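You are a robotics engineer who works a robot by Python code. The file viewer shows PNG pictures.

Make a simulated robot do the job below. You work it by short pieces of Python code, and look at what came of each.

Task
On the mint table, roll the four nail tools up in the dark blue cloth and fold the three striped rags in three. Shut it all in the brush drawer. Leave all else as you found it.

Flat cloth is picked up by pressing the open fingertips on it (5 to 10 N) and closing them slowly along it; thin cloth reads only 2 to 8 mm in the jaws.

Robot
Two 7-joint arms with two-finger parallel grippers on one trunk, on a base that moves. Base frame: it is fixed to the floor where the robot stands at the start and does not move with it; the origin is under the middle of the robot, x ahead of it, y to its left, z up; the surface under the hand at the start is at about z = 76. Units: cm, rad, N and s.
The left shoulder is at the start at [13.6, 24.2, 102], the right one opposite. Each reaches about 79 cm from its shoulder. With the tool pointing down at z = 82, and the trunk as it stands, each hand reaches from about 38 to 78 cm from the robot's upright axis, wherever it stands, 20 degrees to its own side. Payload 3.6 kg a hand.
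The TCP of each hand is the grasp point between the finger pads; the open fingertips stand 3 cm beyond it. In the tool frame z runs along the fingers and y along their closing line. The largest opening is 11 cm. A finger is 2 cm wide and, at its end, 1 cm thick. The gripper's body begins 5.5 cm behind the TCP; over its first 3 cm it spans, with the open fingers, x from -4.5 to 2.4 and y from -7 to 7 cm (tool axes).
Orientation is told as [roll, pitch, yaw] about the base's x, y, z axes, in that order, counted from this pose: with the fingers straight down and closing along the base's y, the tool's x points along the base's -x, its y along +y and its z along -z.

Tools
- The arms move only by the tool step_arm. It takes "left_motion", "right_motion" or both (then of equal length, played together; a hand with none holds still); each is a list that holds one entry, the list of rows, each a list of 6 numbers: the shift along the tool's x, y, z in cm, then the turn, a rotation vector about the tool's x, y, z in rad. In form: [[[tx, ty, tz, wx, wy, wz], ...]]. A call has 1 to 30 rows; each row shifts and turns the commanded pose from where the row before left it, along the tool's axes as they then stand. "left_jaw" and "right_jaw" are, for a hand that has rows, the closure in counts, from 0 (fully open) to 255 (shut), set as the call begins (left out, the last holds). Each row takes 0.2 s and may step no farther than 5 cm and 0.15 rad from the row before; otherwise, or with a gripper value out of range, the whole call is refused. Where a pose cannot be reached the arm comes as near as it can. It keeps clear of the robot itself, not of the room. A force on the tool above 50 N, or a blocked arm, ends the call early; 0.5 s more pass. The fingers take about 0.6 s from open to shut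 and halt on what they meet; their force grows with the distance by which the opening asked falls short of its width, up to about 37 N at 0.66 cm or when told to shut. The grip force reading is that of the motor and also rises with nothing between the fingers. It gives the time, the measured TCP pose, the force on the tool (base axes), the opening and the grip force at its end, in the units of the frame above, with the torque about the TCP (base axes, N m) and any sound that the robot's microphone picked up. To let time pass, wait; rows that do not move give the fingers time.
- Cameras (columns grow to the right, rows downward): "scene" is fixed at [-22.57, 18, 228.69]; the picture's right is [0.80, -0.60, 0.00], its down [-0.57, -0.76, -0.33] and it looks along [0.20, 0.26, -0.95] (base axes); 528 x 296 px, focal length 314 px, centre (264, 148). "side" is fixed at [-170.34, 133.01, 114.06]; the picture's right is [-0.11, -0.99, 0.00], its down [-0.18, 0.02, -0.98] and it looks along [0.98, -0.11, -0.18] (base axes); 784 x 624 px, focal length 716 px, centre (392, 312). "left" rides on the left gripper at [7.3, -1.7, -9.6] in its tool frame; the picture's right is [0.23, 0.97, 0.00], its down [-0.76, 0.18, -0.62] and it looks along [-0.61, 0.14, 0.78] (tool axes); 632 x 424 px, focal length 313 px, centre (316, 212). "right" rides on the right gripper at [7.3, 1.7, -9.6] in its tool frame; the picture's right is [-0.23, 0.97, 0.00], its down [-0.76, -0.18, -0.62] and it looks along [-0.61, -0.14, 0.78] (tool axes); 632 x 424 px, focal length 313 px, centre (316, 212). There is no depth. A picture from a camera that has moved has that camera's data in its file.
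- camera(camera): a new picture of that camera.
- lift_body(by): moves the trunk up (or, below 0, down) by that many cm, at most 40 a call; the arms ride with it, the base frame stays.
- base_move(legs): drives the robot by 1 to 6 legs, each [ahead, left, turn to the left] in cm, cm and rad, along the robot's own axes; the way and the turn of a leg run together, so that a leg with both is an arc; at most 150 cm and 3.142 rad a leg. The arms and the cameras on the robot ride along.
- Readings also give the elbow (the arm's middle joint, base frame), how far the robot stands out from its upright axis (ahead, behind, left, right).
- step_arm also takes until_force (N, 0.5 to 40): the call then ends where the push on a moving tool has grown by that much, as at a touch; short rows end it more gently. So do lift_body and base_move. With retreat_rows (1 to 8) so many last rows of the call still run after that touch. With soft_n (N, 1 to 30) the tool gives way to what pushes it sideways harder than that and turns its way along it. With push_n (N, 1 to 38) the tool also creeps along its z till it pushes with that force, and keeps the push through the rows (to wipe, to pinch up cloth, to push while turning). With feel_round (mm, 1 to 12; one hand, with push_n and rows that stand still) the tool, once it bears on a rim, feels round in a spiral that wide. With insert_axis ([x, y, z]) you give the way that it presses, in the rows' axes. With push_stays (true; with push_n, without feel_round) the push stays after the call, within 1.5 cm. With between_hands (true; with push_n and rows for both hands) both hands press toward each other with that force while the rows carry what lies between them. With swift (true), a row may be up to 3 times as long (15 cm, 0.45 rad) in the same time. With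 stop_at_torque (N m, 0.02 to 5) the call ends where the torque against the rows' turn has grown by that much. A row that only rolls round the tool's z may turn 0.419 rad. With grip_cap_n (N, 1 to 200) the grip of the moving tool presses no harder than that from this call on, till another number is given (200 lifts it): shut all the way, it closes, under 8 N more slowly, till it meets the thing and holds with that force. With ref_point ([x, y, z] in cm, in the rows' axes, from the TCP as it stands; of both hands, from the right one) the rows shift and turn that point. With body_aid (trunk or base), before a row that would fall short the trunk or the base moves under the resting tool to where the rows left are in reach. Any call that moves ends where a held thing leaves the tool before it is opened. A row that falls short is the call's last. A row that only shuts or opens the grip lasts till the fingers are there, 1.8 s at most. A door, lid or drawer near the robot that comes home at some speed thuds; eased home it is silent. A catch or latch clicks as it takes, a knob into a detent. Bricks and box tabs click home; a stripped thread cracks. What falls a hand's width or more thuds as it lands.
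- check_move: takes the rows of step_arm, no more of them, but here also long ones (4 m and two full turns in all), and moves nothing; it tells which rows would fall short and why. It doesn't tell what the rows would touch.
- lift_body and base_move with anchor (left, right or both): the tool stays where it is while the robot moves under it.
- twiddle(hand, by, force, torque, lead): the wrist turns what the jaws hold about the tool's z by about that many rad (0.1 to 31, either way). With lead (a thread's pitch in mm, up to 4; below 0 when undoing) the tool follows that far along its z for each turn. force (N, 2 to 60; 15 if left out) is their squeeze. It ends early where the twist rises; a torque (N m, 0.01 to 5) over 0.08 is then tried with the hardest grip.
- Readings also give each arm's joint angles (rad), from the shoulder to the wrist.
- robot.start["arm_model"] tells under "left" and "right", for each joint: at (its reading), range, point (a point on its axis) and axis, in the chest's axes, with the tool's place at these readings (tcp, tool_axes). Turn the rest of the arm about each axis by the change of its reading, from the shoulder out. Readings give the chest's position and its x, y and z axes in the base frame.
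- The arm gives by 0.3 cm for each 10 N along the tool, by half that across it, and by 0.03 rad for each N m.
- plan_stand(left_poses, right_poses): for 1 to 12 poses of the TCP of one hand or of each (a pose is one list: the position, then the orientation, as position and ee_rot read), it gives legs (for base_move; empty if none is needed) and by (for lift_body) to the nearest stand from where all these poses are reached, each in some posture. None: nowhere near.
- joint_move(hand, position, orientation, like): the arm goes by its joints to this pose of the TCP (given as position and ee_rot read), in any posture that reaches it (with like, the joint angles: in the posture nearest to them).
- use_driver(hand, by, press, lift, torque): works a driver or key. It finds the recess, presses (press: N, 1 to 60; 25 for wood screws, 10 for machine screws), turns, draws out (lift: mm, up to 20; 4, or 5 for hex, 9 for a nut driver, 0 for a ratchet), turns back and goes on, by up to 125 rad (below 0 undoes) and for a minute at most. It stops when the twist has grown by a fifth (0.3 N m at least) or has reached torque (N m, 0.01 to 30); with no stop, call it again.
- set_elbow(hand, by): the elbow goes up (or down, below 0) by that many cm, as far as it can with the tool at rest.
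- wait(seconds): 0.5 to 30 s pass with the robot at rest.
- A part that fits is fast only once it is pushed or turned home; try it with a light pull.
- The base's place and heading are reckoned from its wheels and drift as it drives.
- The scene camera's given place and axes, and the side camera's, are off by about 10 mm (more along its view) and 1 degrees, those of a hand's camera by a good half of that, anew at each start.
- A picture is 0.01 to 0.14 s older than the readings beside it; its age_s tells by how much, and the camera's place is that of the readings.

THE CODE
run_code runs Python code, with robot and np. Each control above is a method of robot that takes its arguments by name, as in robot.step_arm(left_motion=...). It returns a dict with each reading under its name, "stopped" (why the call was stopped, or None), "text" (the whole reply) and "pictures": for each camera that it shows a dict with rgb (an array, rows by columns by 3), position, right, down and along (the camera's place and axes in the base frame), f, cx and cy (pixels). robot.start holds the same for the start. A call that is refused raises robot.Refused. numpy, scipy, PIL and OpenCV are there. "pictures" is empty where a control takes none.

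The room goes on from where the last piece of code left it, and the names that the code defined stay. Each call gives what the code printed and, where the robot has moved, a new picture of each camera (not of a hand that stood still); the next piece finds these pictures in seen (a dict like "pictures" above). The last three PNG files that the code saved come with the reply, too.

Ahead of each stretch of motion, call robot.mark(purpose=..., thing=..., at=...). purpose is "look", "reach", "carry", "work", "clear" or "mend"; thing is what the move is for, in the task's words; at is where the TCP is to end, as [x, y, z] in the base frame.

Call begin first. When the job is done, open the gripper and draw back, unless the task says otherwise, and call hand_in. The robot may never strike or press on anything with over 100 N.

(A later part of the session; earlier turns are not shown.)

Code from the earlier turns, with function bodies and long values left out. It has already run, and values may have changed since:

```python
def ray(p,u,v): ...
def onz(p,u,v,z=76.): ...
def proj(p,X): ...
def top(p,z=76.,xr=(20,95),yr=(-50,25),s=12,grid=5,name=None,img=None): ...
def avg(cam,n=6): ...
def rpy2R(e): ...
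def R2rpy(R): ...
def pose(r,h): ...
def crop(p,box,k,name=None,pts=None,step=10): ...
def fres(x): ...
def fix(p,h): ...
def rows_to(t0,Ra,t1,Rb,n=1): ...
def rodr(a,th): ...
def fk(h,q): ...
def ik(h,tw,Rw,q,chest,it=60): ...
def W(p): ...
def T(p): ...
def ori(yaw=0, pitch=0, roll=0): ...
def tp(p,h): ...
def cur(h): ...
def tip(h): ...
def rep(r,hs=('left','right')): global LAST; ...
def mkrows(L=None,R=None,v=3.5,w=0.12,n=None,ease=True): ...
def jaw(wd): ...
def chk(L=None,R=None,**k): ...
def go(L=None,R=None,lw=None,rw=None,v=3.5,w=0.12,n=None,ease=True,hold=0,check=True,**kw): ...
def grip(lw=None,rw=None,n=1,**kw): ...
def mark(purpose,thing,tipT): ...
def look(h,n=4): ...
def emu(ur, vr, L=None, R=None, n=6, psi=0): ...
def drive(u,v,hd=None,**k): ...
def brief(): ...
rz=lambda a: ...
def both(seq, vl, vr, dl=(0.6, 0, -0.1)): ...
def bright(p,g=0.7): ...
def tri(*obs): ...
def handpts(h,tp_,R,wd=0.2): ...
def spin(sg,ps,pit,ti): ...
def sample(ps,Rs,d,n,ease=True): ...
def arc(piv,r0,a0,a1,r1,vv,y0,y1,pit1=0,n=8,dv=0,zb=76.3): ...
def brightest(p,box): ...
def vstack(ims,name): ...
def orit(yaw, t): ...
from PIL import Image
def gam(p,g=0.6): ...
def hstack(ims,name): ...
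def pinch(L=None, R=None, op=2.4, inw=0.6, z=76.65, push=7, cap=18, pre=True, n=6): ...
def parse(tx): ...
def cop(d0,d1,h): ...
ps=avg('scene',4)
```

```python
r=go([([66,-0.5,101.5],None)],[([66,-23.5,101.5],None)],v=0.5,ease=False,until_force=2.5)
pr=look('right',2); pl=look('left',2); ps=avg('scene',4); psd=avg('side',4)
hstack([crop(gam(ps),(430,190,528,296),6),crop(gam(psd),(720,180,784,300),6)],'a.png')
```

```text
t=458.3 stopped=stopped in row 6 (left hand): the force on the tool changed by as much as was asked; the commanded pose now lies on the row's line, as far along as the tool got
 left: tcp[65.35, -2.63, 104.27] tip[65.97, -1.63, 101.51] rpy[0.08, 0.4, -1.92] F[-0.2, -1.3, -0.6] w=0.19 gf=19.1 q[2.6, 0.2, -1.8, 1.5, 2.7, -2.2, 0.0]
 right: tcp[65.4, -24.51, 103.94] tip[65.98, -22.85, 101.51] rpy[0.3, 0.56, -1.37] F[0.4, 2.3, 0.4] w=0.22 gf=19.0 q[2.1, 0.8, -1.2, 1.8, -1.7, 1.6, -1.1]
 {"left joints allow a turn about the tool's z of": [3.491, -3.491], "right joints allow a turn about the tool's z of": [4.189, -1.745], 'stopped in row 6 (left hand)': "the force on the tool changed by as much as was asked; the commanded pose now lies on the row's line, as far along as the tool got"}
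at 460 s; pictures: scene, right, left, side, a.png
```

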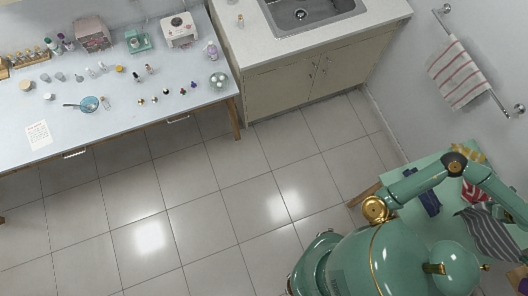

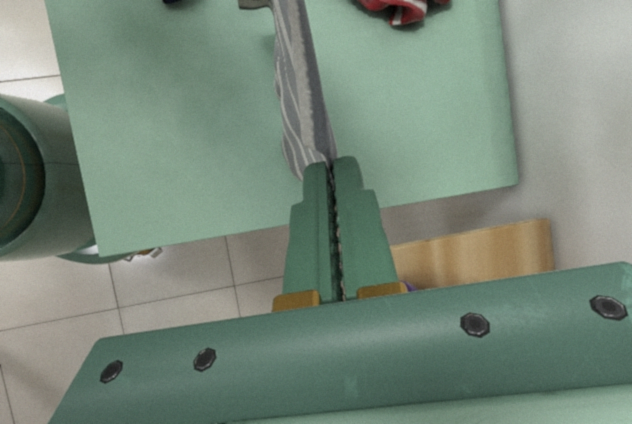

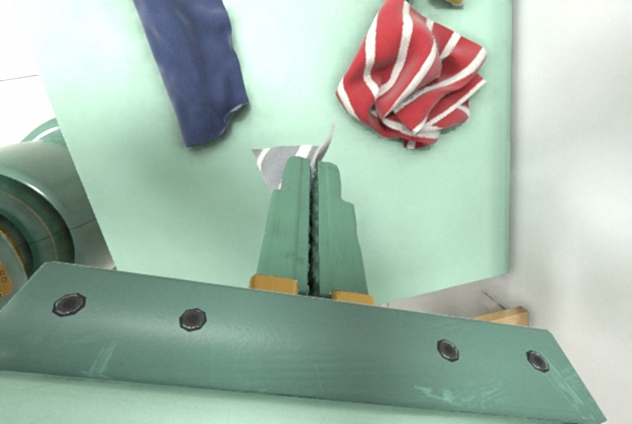

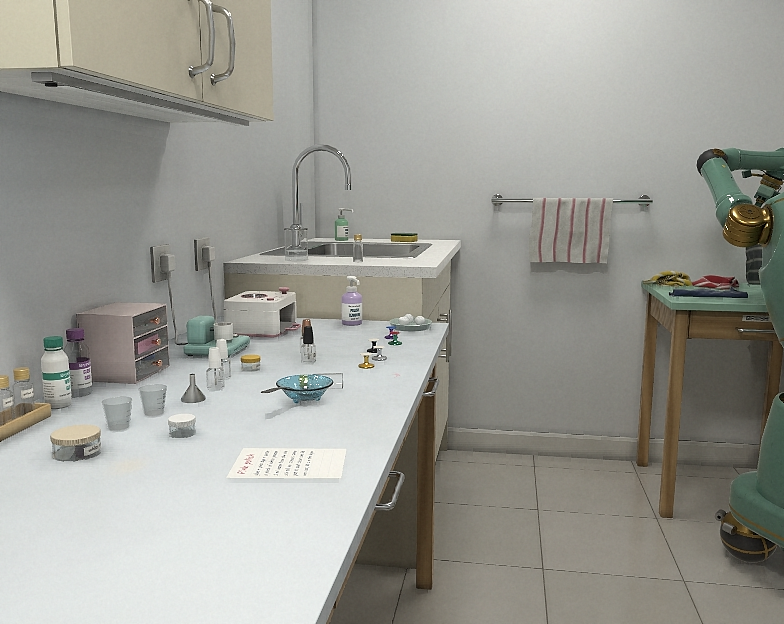

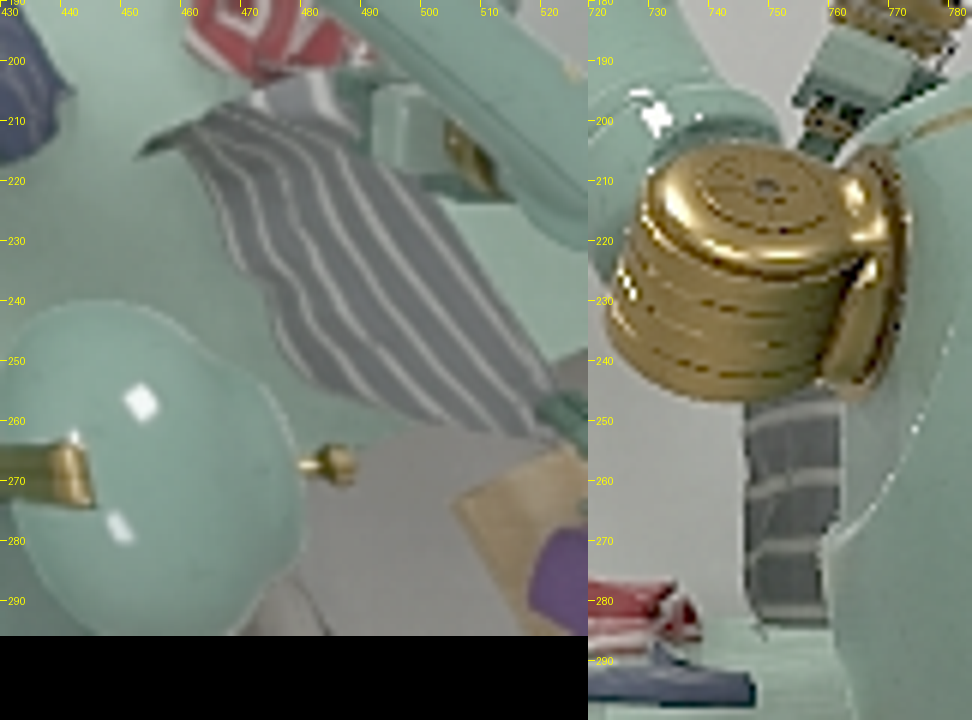

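```python
mark('work','grey striped rag',[46.3,-23,82.5])
vl,vr=-2.1,-23.0
wp=[(70,100.5,-.25,.35,.55,-2.1,-1.4),(69.5,97.5,-.25,.35,.5,-2.2,-1.35),(61,96.8,-.15,.3,.45,-2.2,-1.3),(53,90,-.05,.2,.3,-2.2,-1.25),(46.3,83,0,.1,.15,-2.2,-1.3)]
L=[([u,vl,z],ori(yl,p,rl)) for u,z,p,rl,rr,yl,yr in wp]
R=[([u,vr,z],ori(yr,p,rr)) for u,z,p,rl,rr,yl,yr in wp]
print(chk(L,R,v=2))
r=go(L,R,v=2)
pr=look('right',3); pl=look('left',3); ps=avg('scene',4)
a=top(gam(pl,.9),76.6,(40,70),(-28,4),s=20,grid=2); b=top(gam(pr,.8),76.6,(40,70),(-28,4),s=20,grid=2)
hstack([a,b],'t.png')
crop(gam(ps),(400,170,528,296),6,'a.png')
```

```text
19 rows: every row is in reach
t=464.3 stopped=None
 left: tcp[46.24, -2.37, 85.97] tip[46.23, -2.08, 82.98] rpy[-0.06, 0.08, -2.2] F[0.3, -2.7, -0.3] w=0.19 gf=19.7 q[2.2, 0.4, -1.7, 2.3, 2.3, -1.8, 0.2]
 right: tcp[46.41, -23.46, 85.87] tip[46.42, -23.01, 82.9] rpy[0.05, 0.14, -1.29] F[0.0, 3.2, 0.8] w=0.19 gf=19.0 q[1.9, 0.8, -1.5, 2.5, -2.0, 1.8, -0.7]
 {"left joints allow a turn about the tool's z of": [4.014, -3.665], "right joints allow a turn about the tool's z of": [4.363, -2.443]}
at 464 s; pictures: scene, right, left, side, t.png, a.png
```

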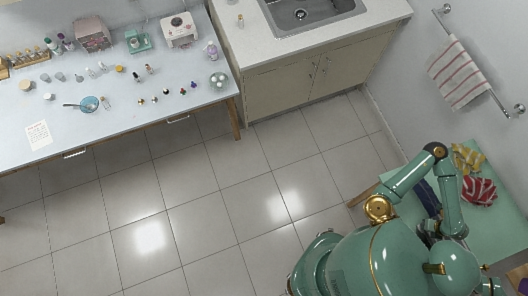

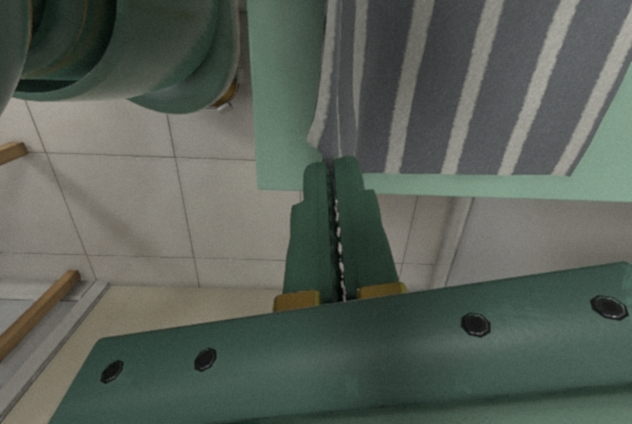

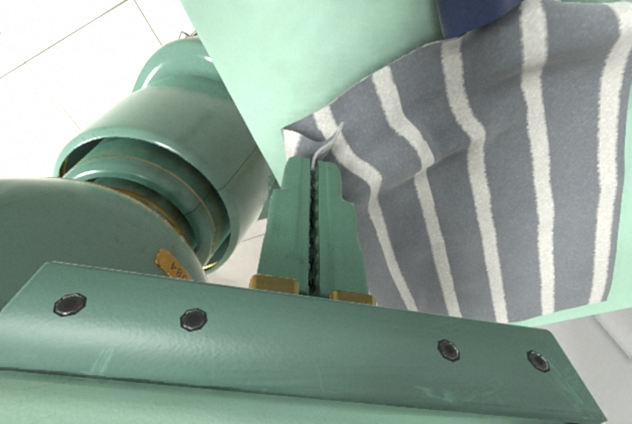

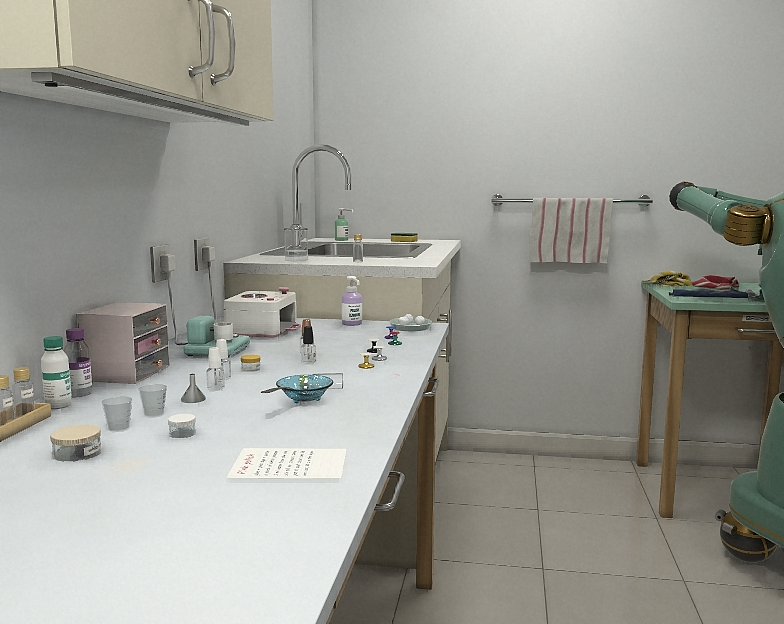

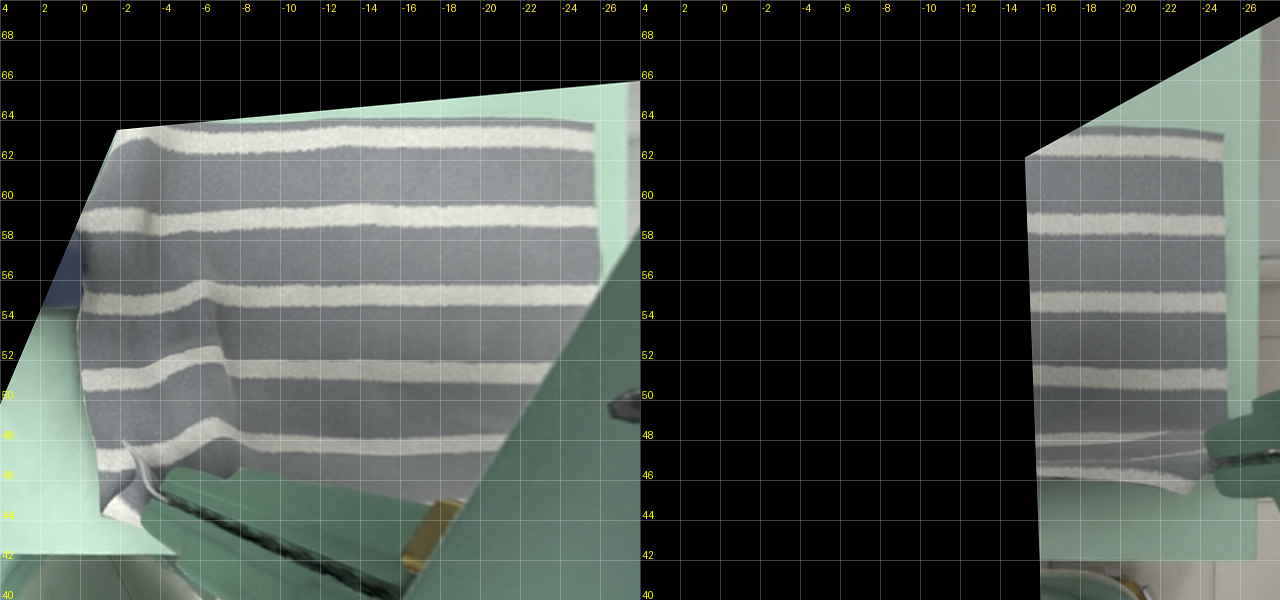

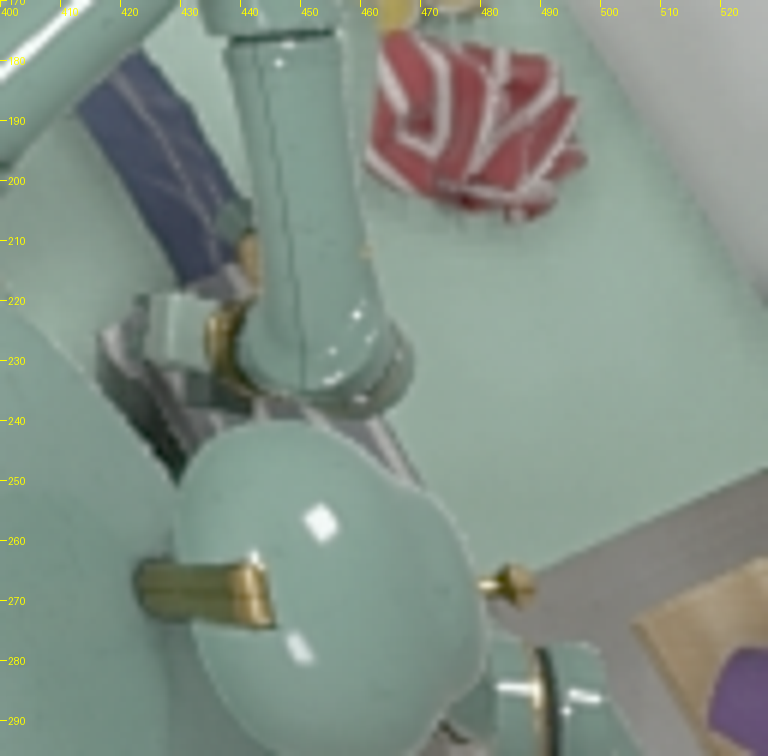

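```python
mark('work','grey striped rag',[52.8,-22.9,77.5])
wp=[(48.4,82.1,.35),(51,80.3,.72),(52.7,77.6,1)]
L=[([u+.5*k,-2.2,z],ori(-2.2-.15*k,0,.1*(1-k))) for u,z,k in wp]
R=[([u,-22.8,z],ori(-1.3-1.25*k,0,.15*(1-k))) for u,z,k in wp]
r=go(L,R,v=1.2,w=.12)
pr=look('right',3); pl=look('left',3)
a=top(gam(pl,.9),76.8,(40,70),(-28,4),s=20,grid=2); b=top(gam(pr,.8),76.8,(40,70),(-28,4),s=20,grid=2)
hstack([a,b],'t.png')
```

```text
t=467.2 stopped=None
 left: tcp[53.25, -2.26, 80.62] tip[53.26, -2.24, 77.62] rpy[-0.0, 0.01, -2.35] F[0.7, -6.2, -0.7] w=0.19 gf=18.3 q[1.9, 0.5, -1.7, 2.1, 2.1, -1.8, -0.2]
 right: tcp[52.66, -22.78, 80.72] tip[52.67, -22.76, 77.72] rpy[-0.0, 0.0, -2.55] F[-1.0, 6.6, 1.3] w=0.22 gf=20.3 q[1.8, 0.6, -1.5, 2.2, -2.3, 2.0, 0.3]
 {"left joints allow a turn about the tool's z of": [3.316, -3.84], "right joints allow a turn about the tool's z of": [3.142, -3.491]}
at 467 s; pictures: scene, right, left, side, t.png
```

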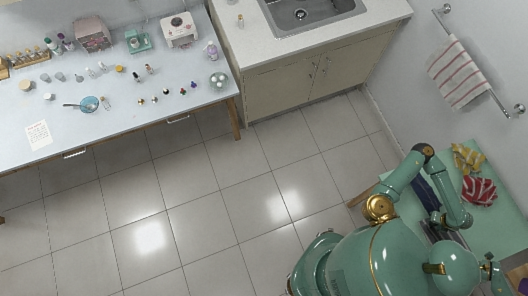

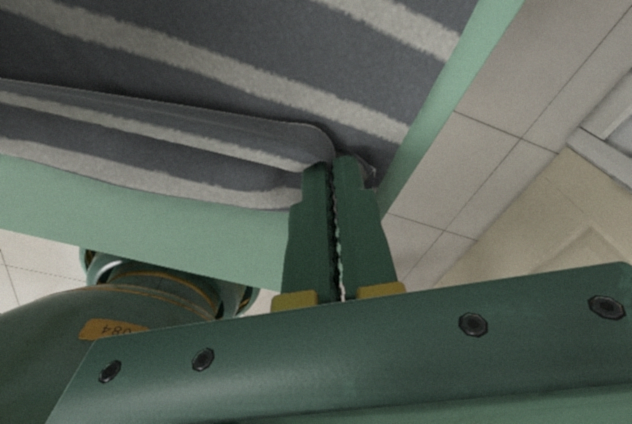

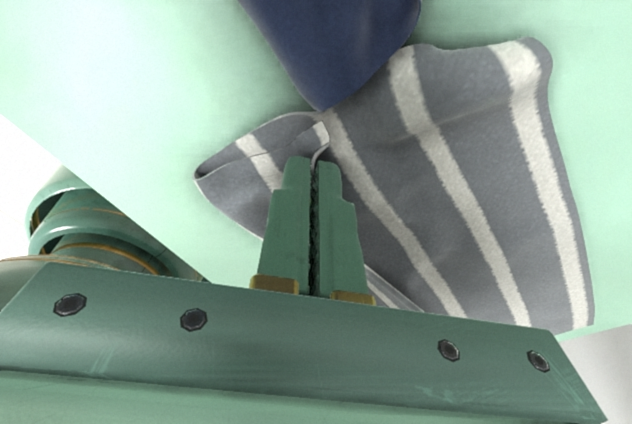

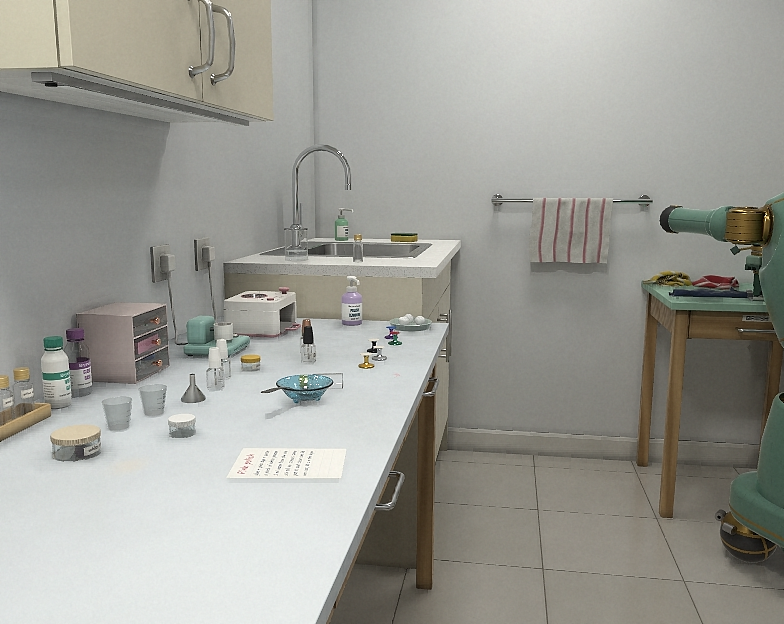

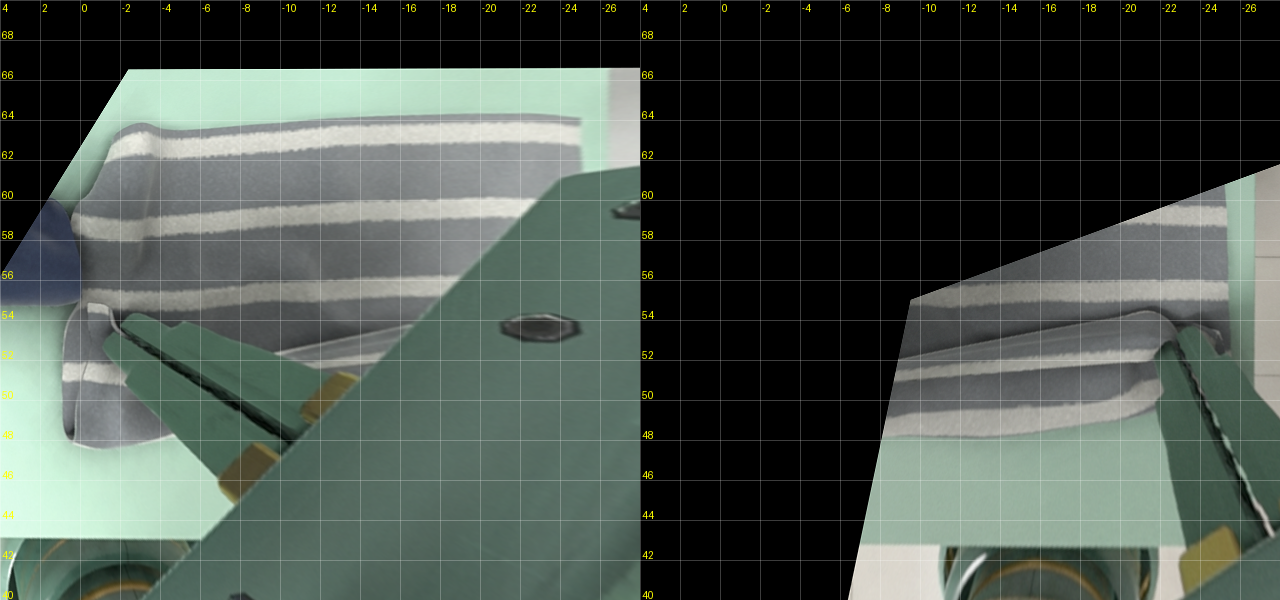

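```python
r=go([([53.3,-2.7,77.5],None)],[([52.9,-21.8,77.5],None)],v=.8)
pr=look('right',3); pl=look('left',3)
vstack([Image.fromarray(gam(pl,.9)['rgb']),Image.fromarray(gam(pr,.7)['rgb'])],'a.png')
```

```text
t=468.0 stopped=None
 left: tcp[53.31, -2.63, 80.48] tip[53.31, -2.61, 77.48] rpy[-0.01, 0.01, -2.35] F[0.7, -0.3, -0.4] w=0.19 gf=18.6 q[1.9, 0.5, -1.7, 2.1, 2.1, -1.8, -0.2]
 right: tcp[52.92, -21.93, 80.39] tip[52.91, -21.94, 77.39] rpy[0.0, -0.0, -2.55] F[-0.2, 0.7, 1.5] w=0.19 gf=18.8 q[1.8, 0.6, -1.5, 2.2, -2.3, 2.0, 0.3]
 {"left joints allow a turn about the tool's z of": [3.316, -3.84], "right joints allow a turn about the tool's z of": [2.967, -3.491]}
at 468 s; pictures: scene, right, left, side, a.png
```

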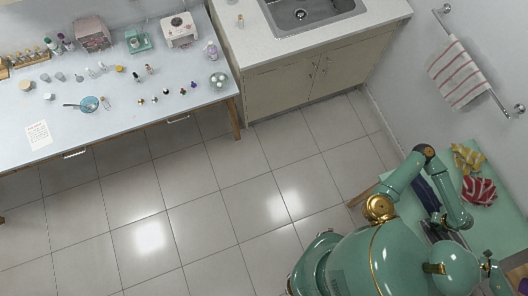

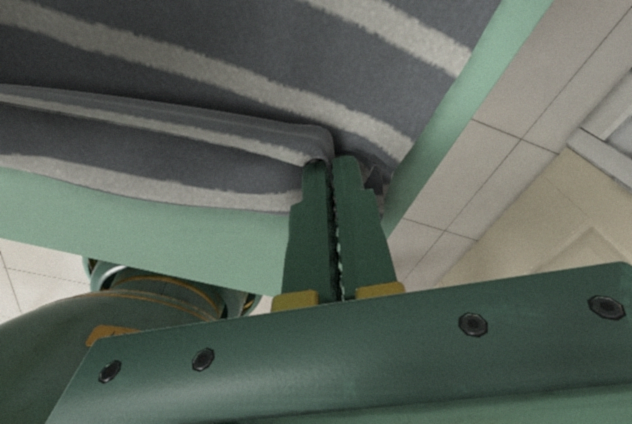

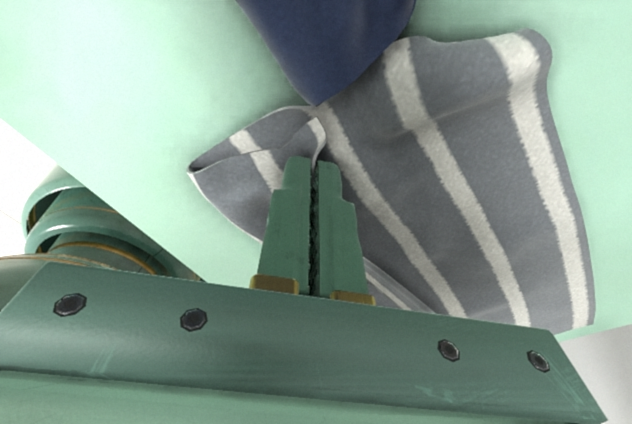

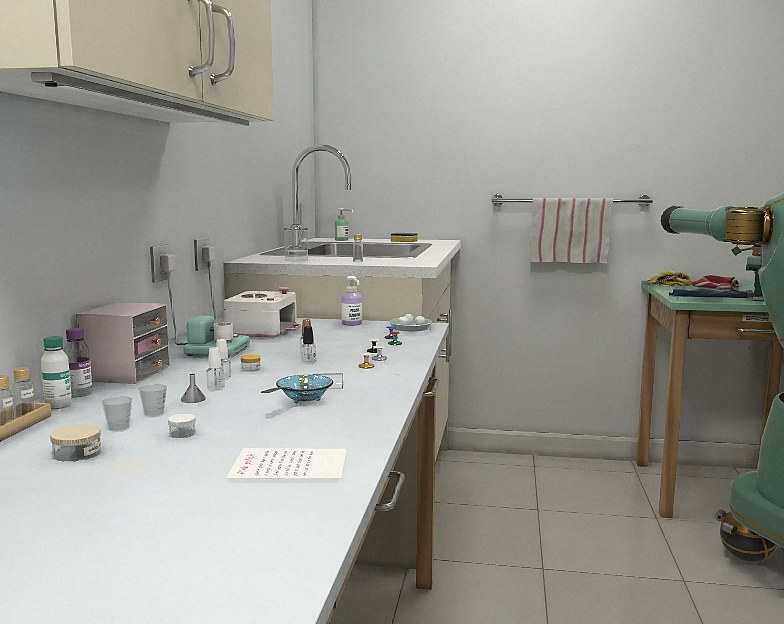

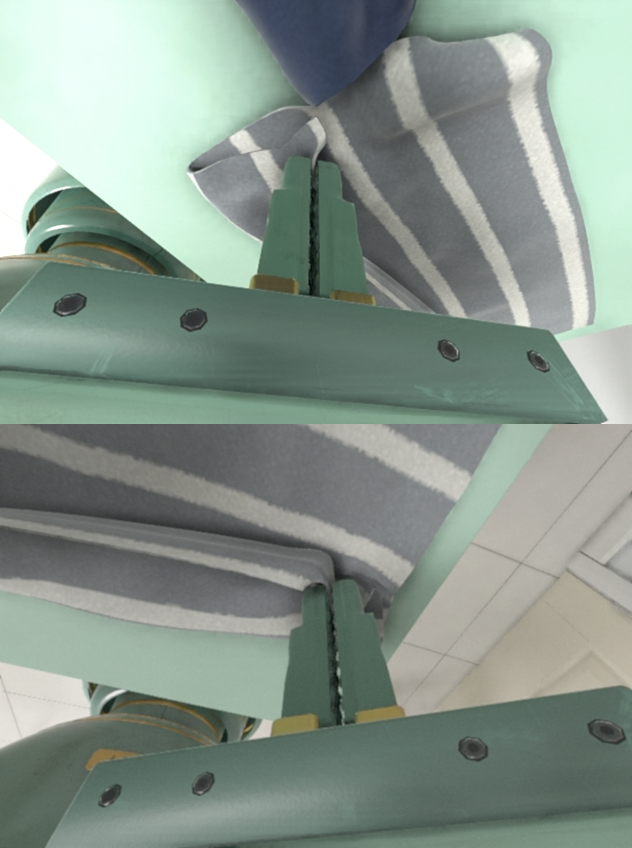

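```python
mark('clear','grey striped rag',[54,-23,81])
r=go([([53.5,-2.3,77.7],None)],[([53.6,-22.9,77.7],None)],lw=2.5,rw=3.2,n=2,ease=False,hold=1)
mark('reach','grey striped rag',[61.5,-23,81])
RL=ori(-.785); RR=ori(-2.356)
L=[([54,-2,81.5],ori(-2.2)),([58,-3,83],ori(-1.4)),([61,-3.8,81.5],RL)]
R=[([54.3,-23.3,81.5],None),([58,-23,83],RR),([61.5,-23,81.5],RR)]
r=go(L,R,lw=3.6,rw=3.6,w=.14)
pr=look('right',4); pl=look('left',4)
a=top(gam(pl,.9),76.8,(44,68),(-16,4),s=26,grid=2); b=top(gam(pr,.8),76.8,(44,68),(-28,-8),s=26,grid=2)
hstack([a,b],'t.png')
```

```text
t=468.7 stopped=None
 left: tcp[53.5, -2.3, 80.7] tip[53.5, -2.28, 77.7] rpy[-0.01, 0.01, -2.35] F[0.0, -0.1, 0.1] w=2.51 gf=0.1 q[1.9, 0.5, -1.7, 2.1, 2.1, -1.8, -0.2]
 right: tcp[53.65, -22.9, 80.73] tip[53.65, -22.9, 77.73] rpy[0.0, 0.0, -2.55] F[-0.2, 0.5, 0.2] w=3.19 gf=0.1 q[1.8, 0.6, -1.5, 2.2, -2.3, 2.0, 0.3]
 {"left joints allow a turn about the tool's z of": [3.316, -3.84], "right joints allow a turn about the tool's z of": [3.142, -3.491]}
t=471.9 stopped=None
 left: tcp[60.99, -3.74, 84.56] tip[60.99, -3.75, 81.56] rpy[-0.0, -0.0, -0.79] F[0.5, 0.5, 0.2] w=3.6 gf=0.1 q[2.2, 0.4, -1.9, 1.8, 2.3, -1.6, 1.0]
 right: tcp[61.51, -23.01, 84.42] tip[61.52, -23.01, 81.42] rpy[0.0, -0.0, -2.36] F[0.0, 0.3, 0.1] w=3.6 gf=0.1 q[1.9, 0.6, -1.6, 1.9, -2.2, 1.9, -0.1]
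 {"left joints allow a turn about the tool's z of": [4.712, -2.618], "right joints allow a turn about the tool's z of": [3.491, -2.967]}
at 472 s; pictures: scene, right, left, side, t.png
```

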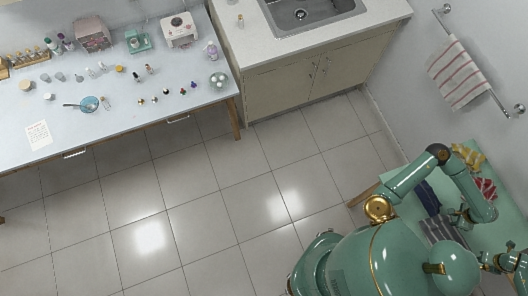

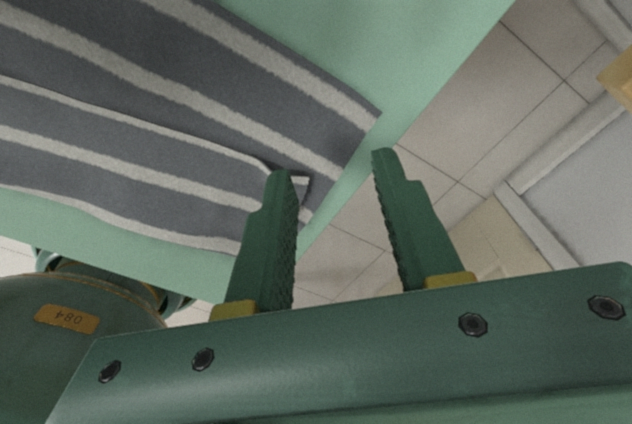

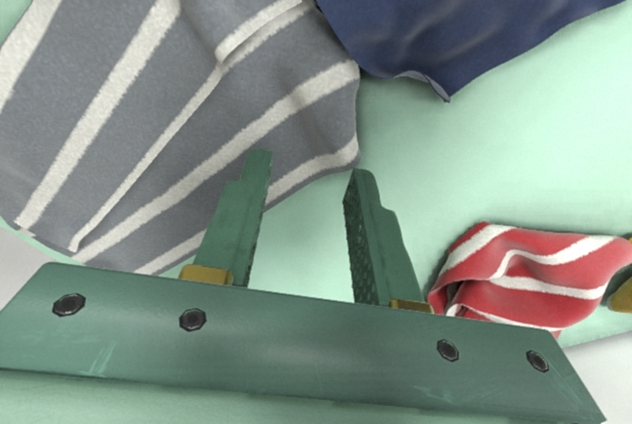

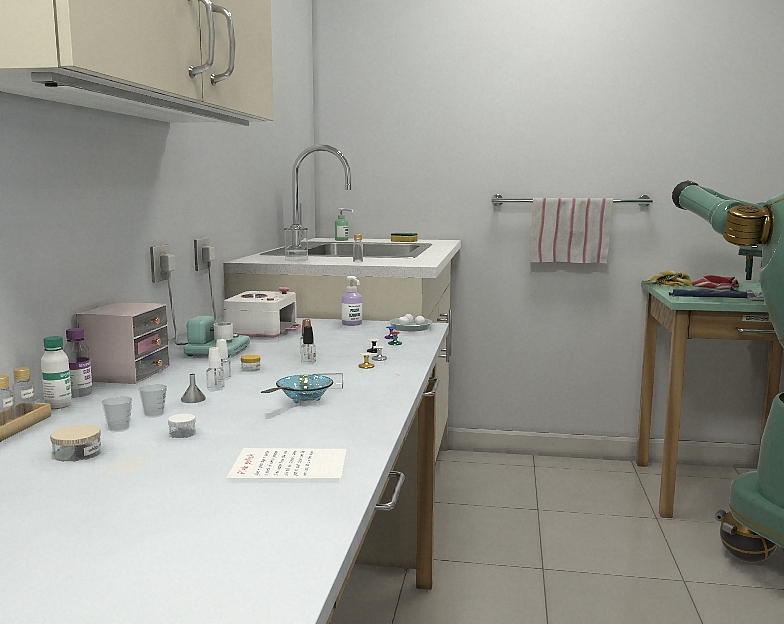

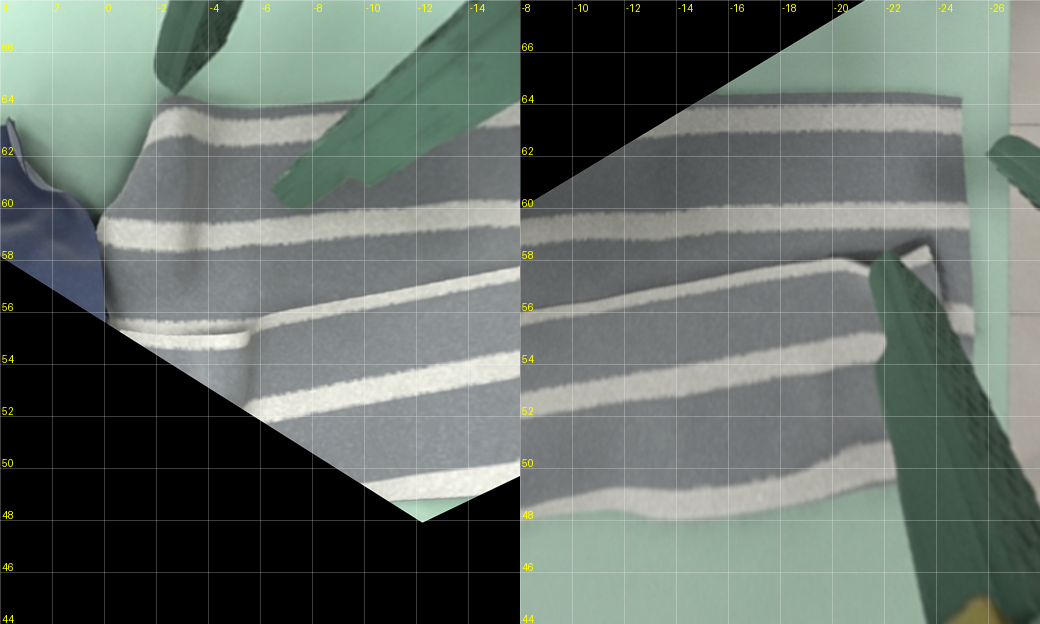

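```python
crop(gam(pr,.7),(220,120,360,260),6,'a.png',step=10)
crop(gam(pl,.9),(0,180,160,290),6,'b.png',step=10)
print(tri((pr,309,177),(pl,75,252)), tri((pr,381,114),(pl,150,274)))
```

```text
(array([ 59.11, -23.34,  77.76]), [0.0, 0.0]) (array([ 64.6 , -24.78,  75.44]), [0.96, 0.96])
at 472 s; pictures: a.png, b.png
```

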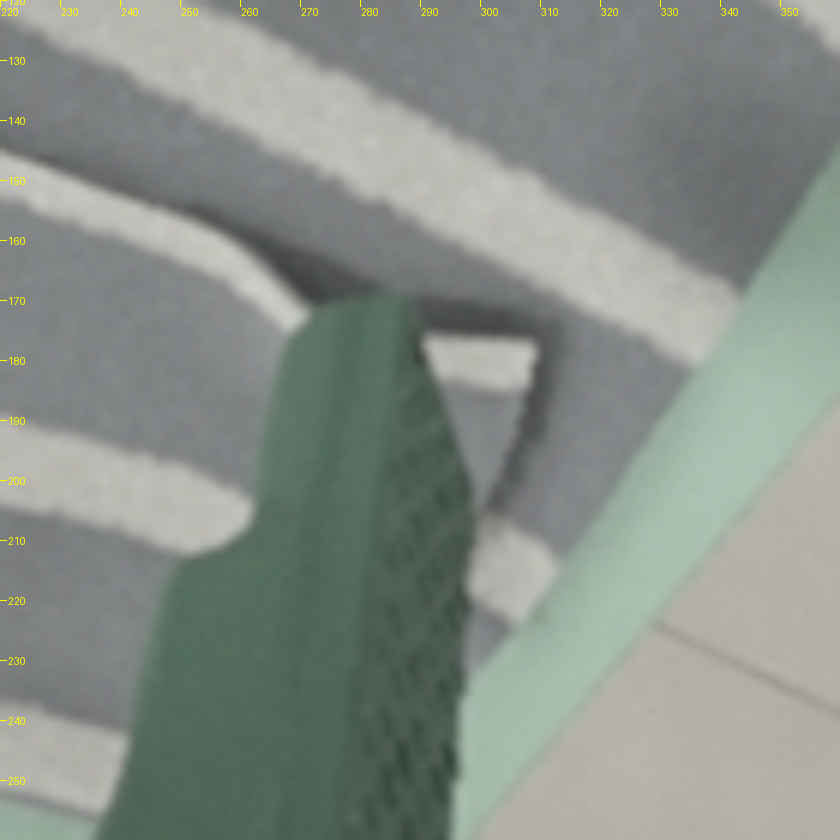

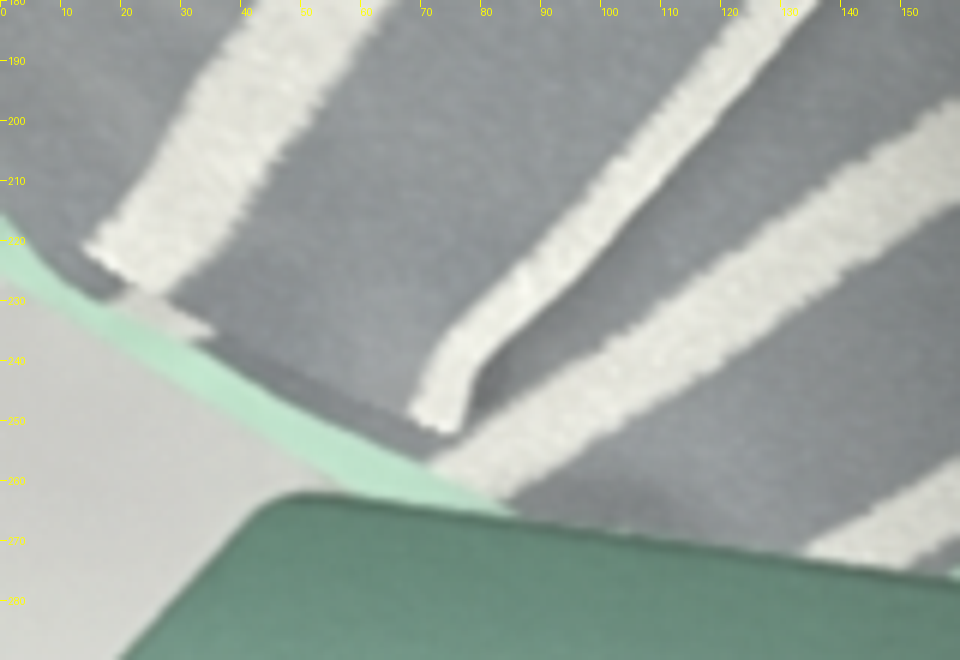

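```python
mark('mend','grey striped rag',[53.8,-22.6,77.3])
r=pinch(None,((57.75,-22.25),RR,(-1,1)),op=4.0,inw=1.5,z=76.85,push=4)
pr=look('right',3)
crop(gam(pr,.7),(150,40,440,260),3,'a.png')
```

```text
t=473.3 stopped=None
 right: tcp[57.72, -22.27, 79.91] tip[57.72, -22.28, 76.91] rpy[0.0, -0.0, -2.36] F[-0.1, -0.0, 0.3] w=4.0 gf=0.0 q[1.8, 0.6, -1.6, 2.0, -2.3, 1.9, 0.0]
 {"right joints allow a turn about the tool's z of": [3.316, -3.142]}
t=474.2 stopped=None
 right: tcp[57.67, -22.27, 79.53] tip[57.67, -22.28, 76.53] rpy[0.0, -0.0, -2.36] F[0.5, 0.4, 1.3] w=4.0 gf=0.0 q[1.8, 0.6, -1.6, 2.0, -2.3, 1.9, 0.0]
 {'left_mean force': [0.29, 0.54, 0.3], 'right_mean force': [0.29, 0.23, 0.28], "right joints allow a turn about the tool's z of": [3.316, -3.142]}
t=476.6 stopped=None
 right: tcp[56.62, -21.17, 79.48] tip[56.6, -21.15, 76.48] rpy[-0.01, 0.0, -2.35] F[-0.1, 1.1, 4.4] w=0.22 gf=19.2 q[1.8, 0.6, -1.6, 2.0, -2.3, 1.9, 0.1]
 {'left_mean force': [0.28, 0.54, 0.3], 'right_mean force': [-0.31, 0.35, 4.08], "right joints allow a turn about the tool's z of": [3.316, -3.316]}
at 477 s; pictures: scene, right, side, a.png
```

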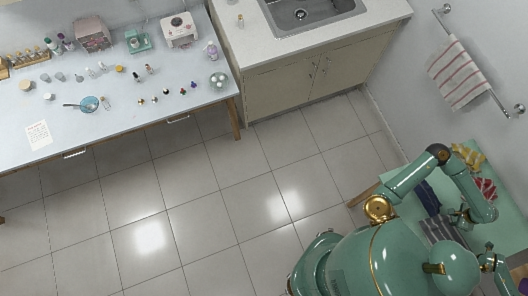

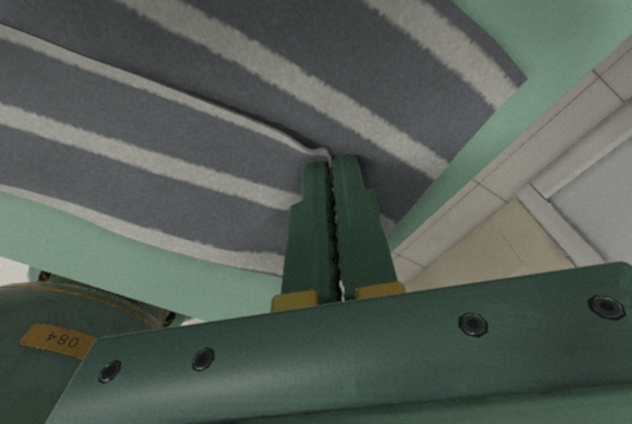

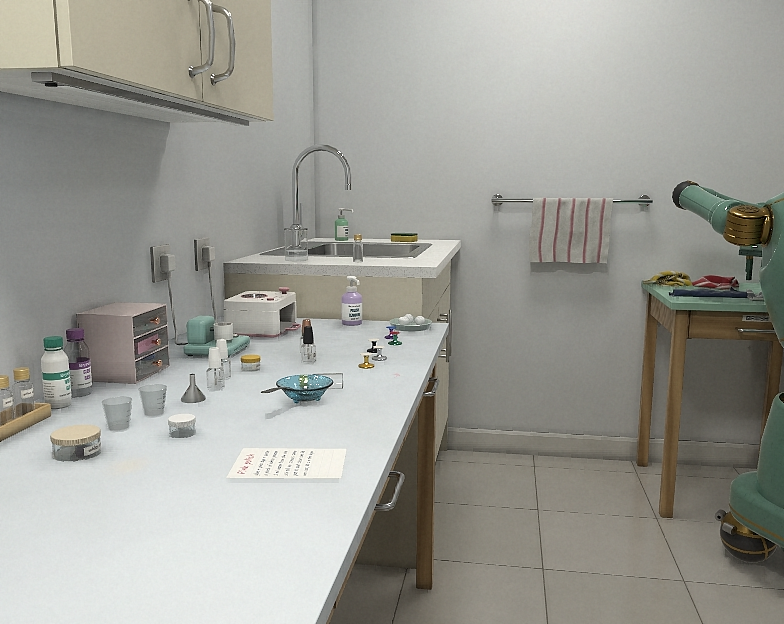

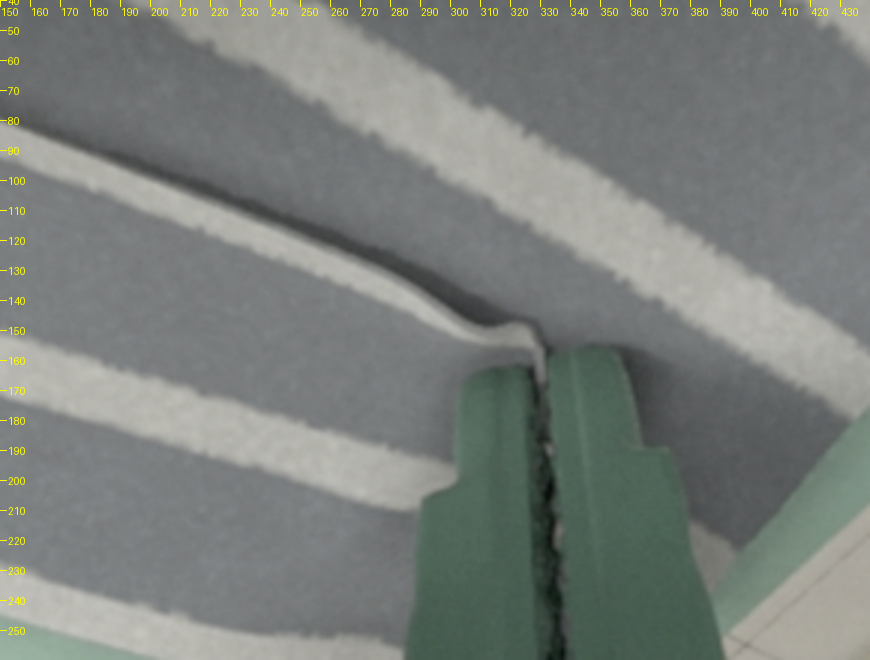

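```python
r=go(R=[([55.3,-21.7,79.3],None),([53.2,-22.3,80],None),([54.2,-22.5,77.4],None)],v=1.3)
pr=look('right',3); pl=look('left',3)
a=top(gam(pl,.9),76.9,(44,68),(-16,4),s=26,grid=2); b=top(gam(pr,.8),76.9,(44,68),(-28,-8),s=26,grid=2)
hstack([a,b],'t.png')
```

```text
t=478.6 stopped=None
 right: tcp[54.18, -22.57, 80.3] tip[54.18, -22.57, 77.3] rpy[0.0, -0.0, -2.35] F[0.3, 0.6, 0.2] w=0.22 gf=18.4 q[1.8, 0.6, -1.6, 2.1, -2.3, 1.9, 0.1]
 {"right joints allow a turn about the tool's z of": [3.316, -3.316]}
at 479 s; pictures: scene, right, side, t.png
```

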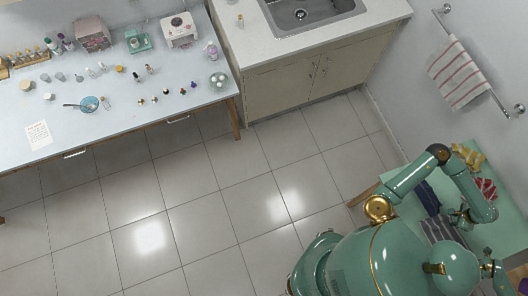

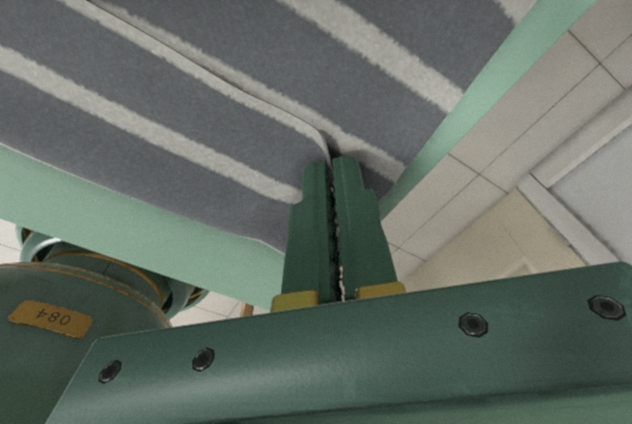

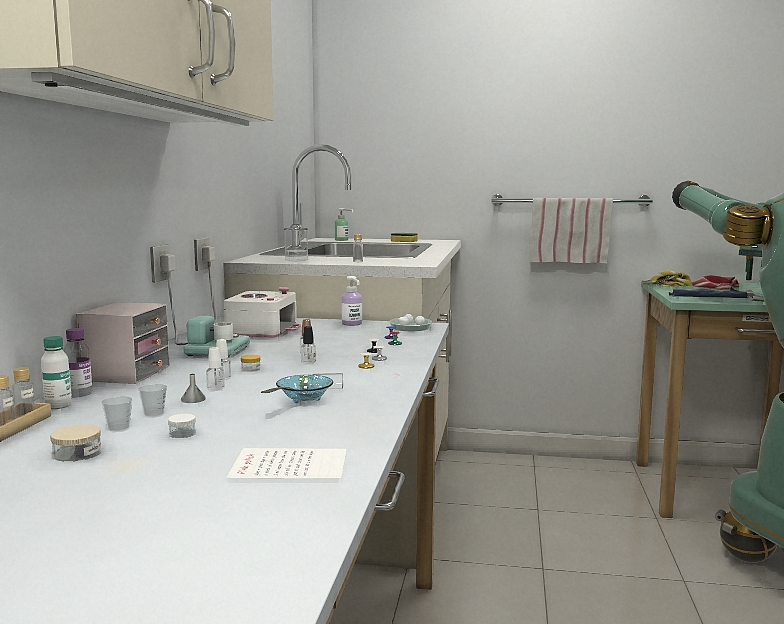

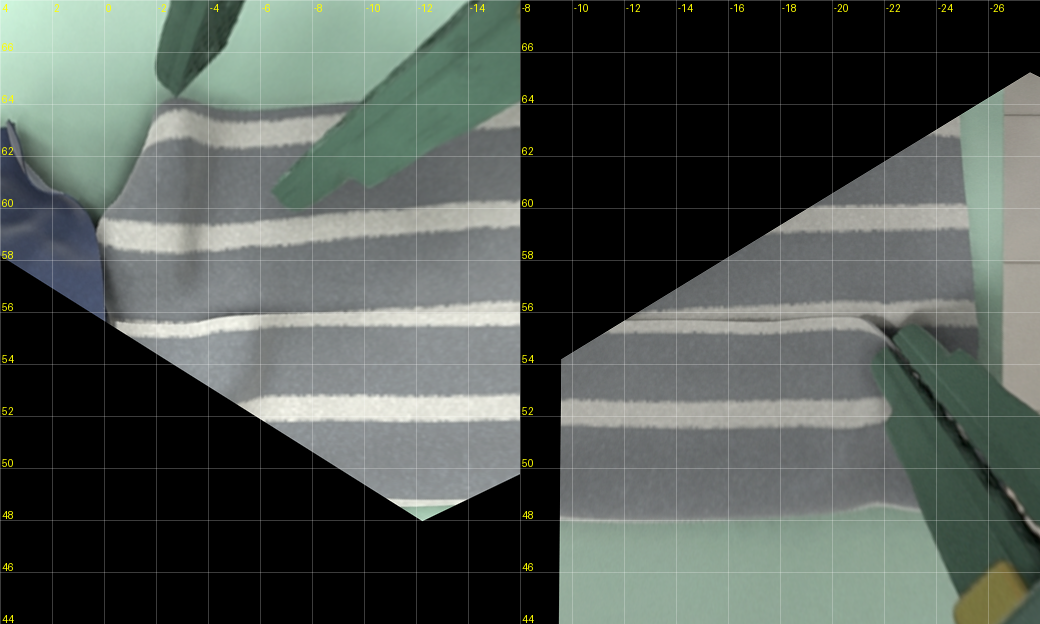

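```python
r=go(R=[([54.7,-23.1,77.5],None)],rw=3.0,n=2,ease=False,hold=1)
mark('reach','grey striped rag',[62.2,-22.85,76.4])
r=go([([61.5,-3.5,81],None),([62.1,-3.2,79.5],None)],[([56,-23.3,80.5],None),([62.2,-22.85,79.5],None)],lw=4.2,rw=3.6,v=2.5)
r=go([([62.1,-3.2,76.7],None)],[([62.2,-22.85,76.7],None)],v=2)
r=grip(lw=4.2,rw=3.6,n=3,push_n=8)
r=go([(tip('left')+[-.45,-.45,0],None)],[(tip('right')+[-.3,.3,0],None)],n=6,ease=False,hold=3,lw=0,rw=0,push_n=8,grip_cap_n=18,check=False)
pr=look('right',3); pl=look('left',3)
hstack([crop(gam(pl,.9),(200,20,440,220),3),crop(gam(pr,.7),(200,20,440,220),3)],'a.png')
```

```text
t=479.3 stopped=None
 right: tcp[54.7, -23.02, 80.47] tip[54.7, -23.03, 77.47] rpy[0.0, -0.0, -2.35] F[-0.0, 0.5, 0.4] w=3.01 gf=0.1 q[1.8, 0.6, -1.6, 2.1, -2.3, 1.9, 0.1]
 {"right joints allow a turn about the tool's z of": [3.316, -3.316]}
t=480.7 stopped=None
 left: tcp[62.13, -3.08, 82.54] tip[62.13, -3.08, 79.54] rpy[-0.0, 0.0, -0.79] F[0.0, 0.3, 0.5] w=4.19 gf=0.0 q[2.2, 0.4, -1.9, 1.8, 2.2, -1.5, 1.0]
 right: tcp[62.23, -22.91, 82.52] tip[62.21, -22.92, 79.52] rpy[-0.0, -0.0, -2.35] F[0.1, -0.2, 0.1] w=3.63 gf=0.1 q[1.9, 0.6, -1.6, 1.8, -2.2, 1.9, -0.1]
 {"left joints allow a turn about the tool's z of": [4.712, -2.618], "right joints allow a turn about the tool's z of": [3.491, -2.967]}
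t=481.5 stopped=None
 left: tcp[62.08, -3.24, 79.72] tip[62.08, -3.24, 76.72] rpy[-0.0, 0.0, -0.79] F[0.5, 0.1, 0.0] w=4.19 gf=0.1 q[2.1, 0.4, -1.9, 1.8, 2.1, -1.5, 1.0]
 right: tcp[62.3, -22.83, 79.66] tip[62.29, -22.83, 76.66] rpy[-0.0, -0.0, -2.35] F[0.2, -0.0, 0.1] w=3.63 gf=0.1 q[1.8, 0.6, -1.6, 1.8, -2.2, 1.8, -0.1]
 {"left joints allow a turn about the tool's z of": [4.538, -2.443], "right joints allow a turn about the tool's z of": [3.491, -2.967]}
t=482.3 stopped=None
 left: tcp[62.04, -3.27, 79.33] tip[62.04, -3.29, 76.33] rpy[-0.0, -0.0, -0.79] F[0.6, 2.4, 12.1] w=4.19 gf=0.1 q[2.1, 0.4, -1.9, 1.8, 2.1, -1.5, 1.0]
 right: tcp[62.23, -22.8, 79.44] tip[62.23, -22.79, 76.44] rpy[0.0, 0.0, -2.35] F[-0.2, 0.8, 7.0] w=3.63 gf=0.0 q[1.8, 0.6, -1.6, 1.8, -2.2, 1.8, -0.1]
 {'left_mean force': [0.66, 0.62, 3.09], 'right_mean force': [0.17, 0.38, 3.67], "left joints allow a turn about the tool's z of": [4.538, -2.443], "right joints allow a turn about the tool's z of": [3.491, -2.967]}
t=484.7 stopped=None
 left: tcp[61.55, -3.84, 79.35] tip[61.56, -3.87, 76.35] rpy[-0.01, -0.01, -0.79] F[-0.7, -1.5, 8.2] w=0.53 gf=16.8 q[2.1, 0.4, -1.9, 1.8, 2.1, -1.5, 1.0]
 right: tcp[61.91, -22.48, 79.43] tip[61.91, -22.48, 76.43] rpy[0.0, 0.0, -2.35] F[0.6, 2.1, 6.9] w=0.25 gf=19.8 q[1.8, 0.6, -1.6, 1.8, -2.2, 1.8, -0.1]
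 {'left_mean force': [-1.0, -1.36, 8.16], 'right_mean force': [1.42, 1.33, 7.26], "left joints allow a turn about the tool's z of": [4.538, -2.443], "right joints allow a turn about the tool's z of": [3.491, -2.967]}
at 485 s; pictures: scene, right, left, side, a.png
```

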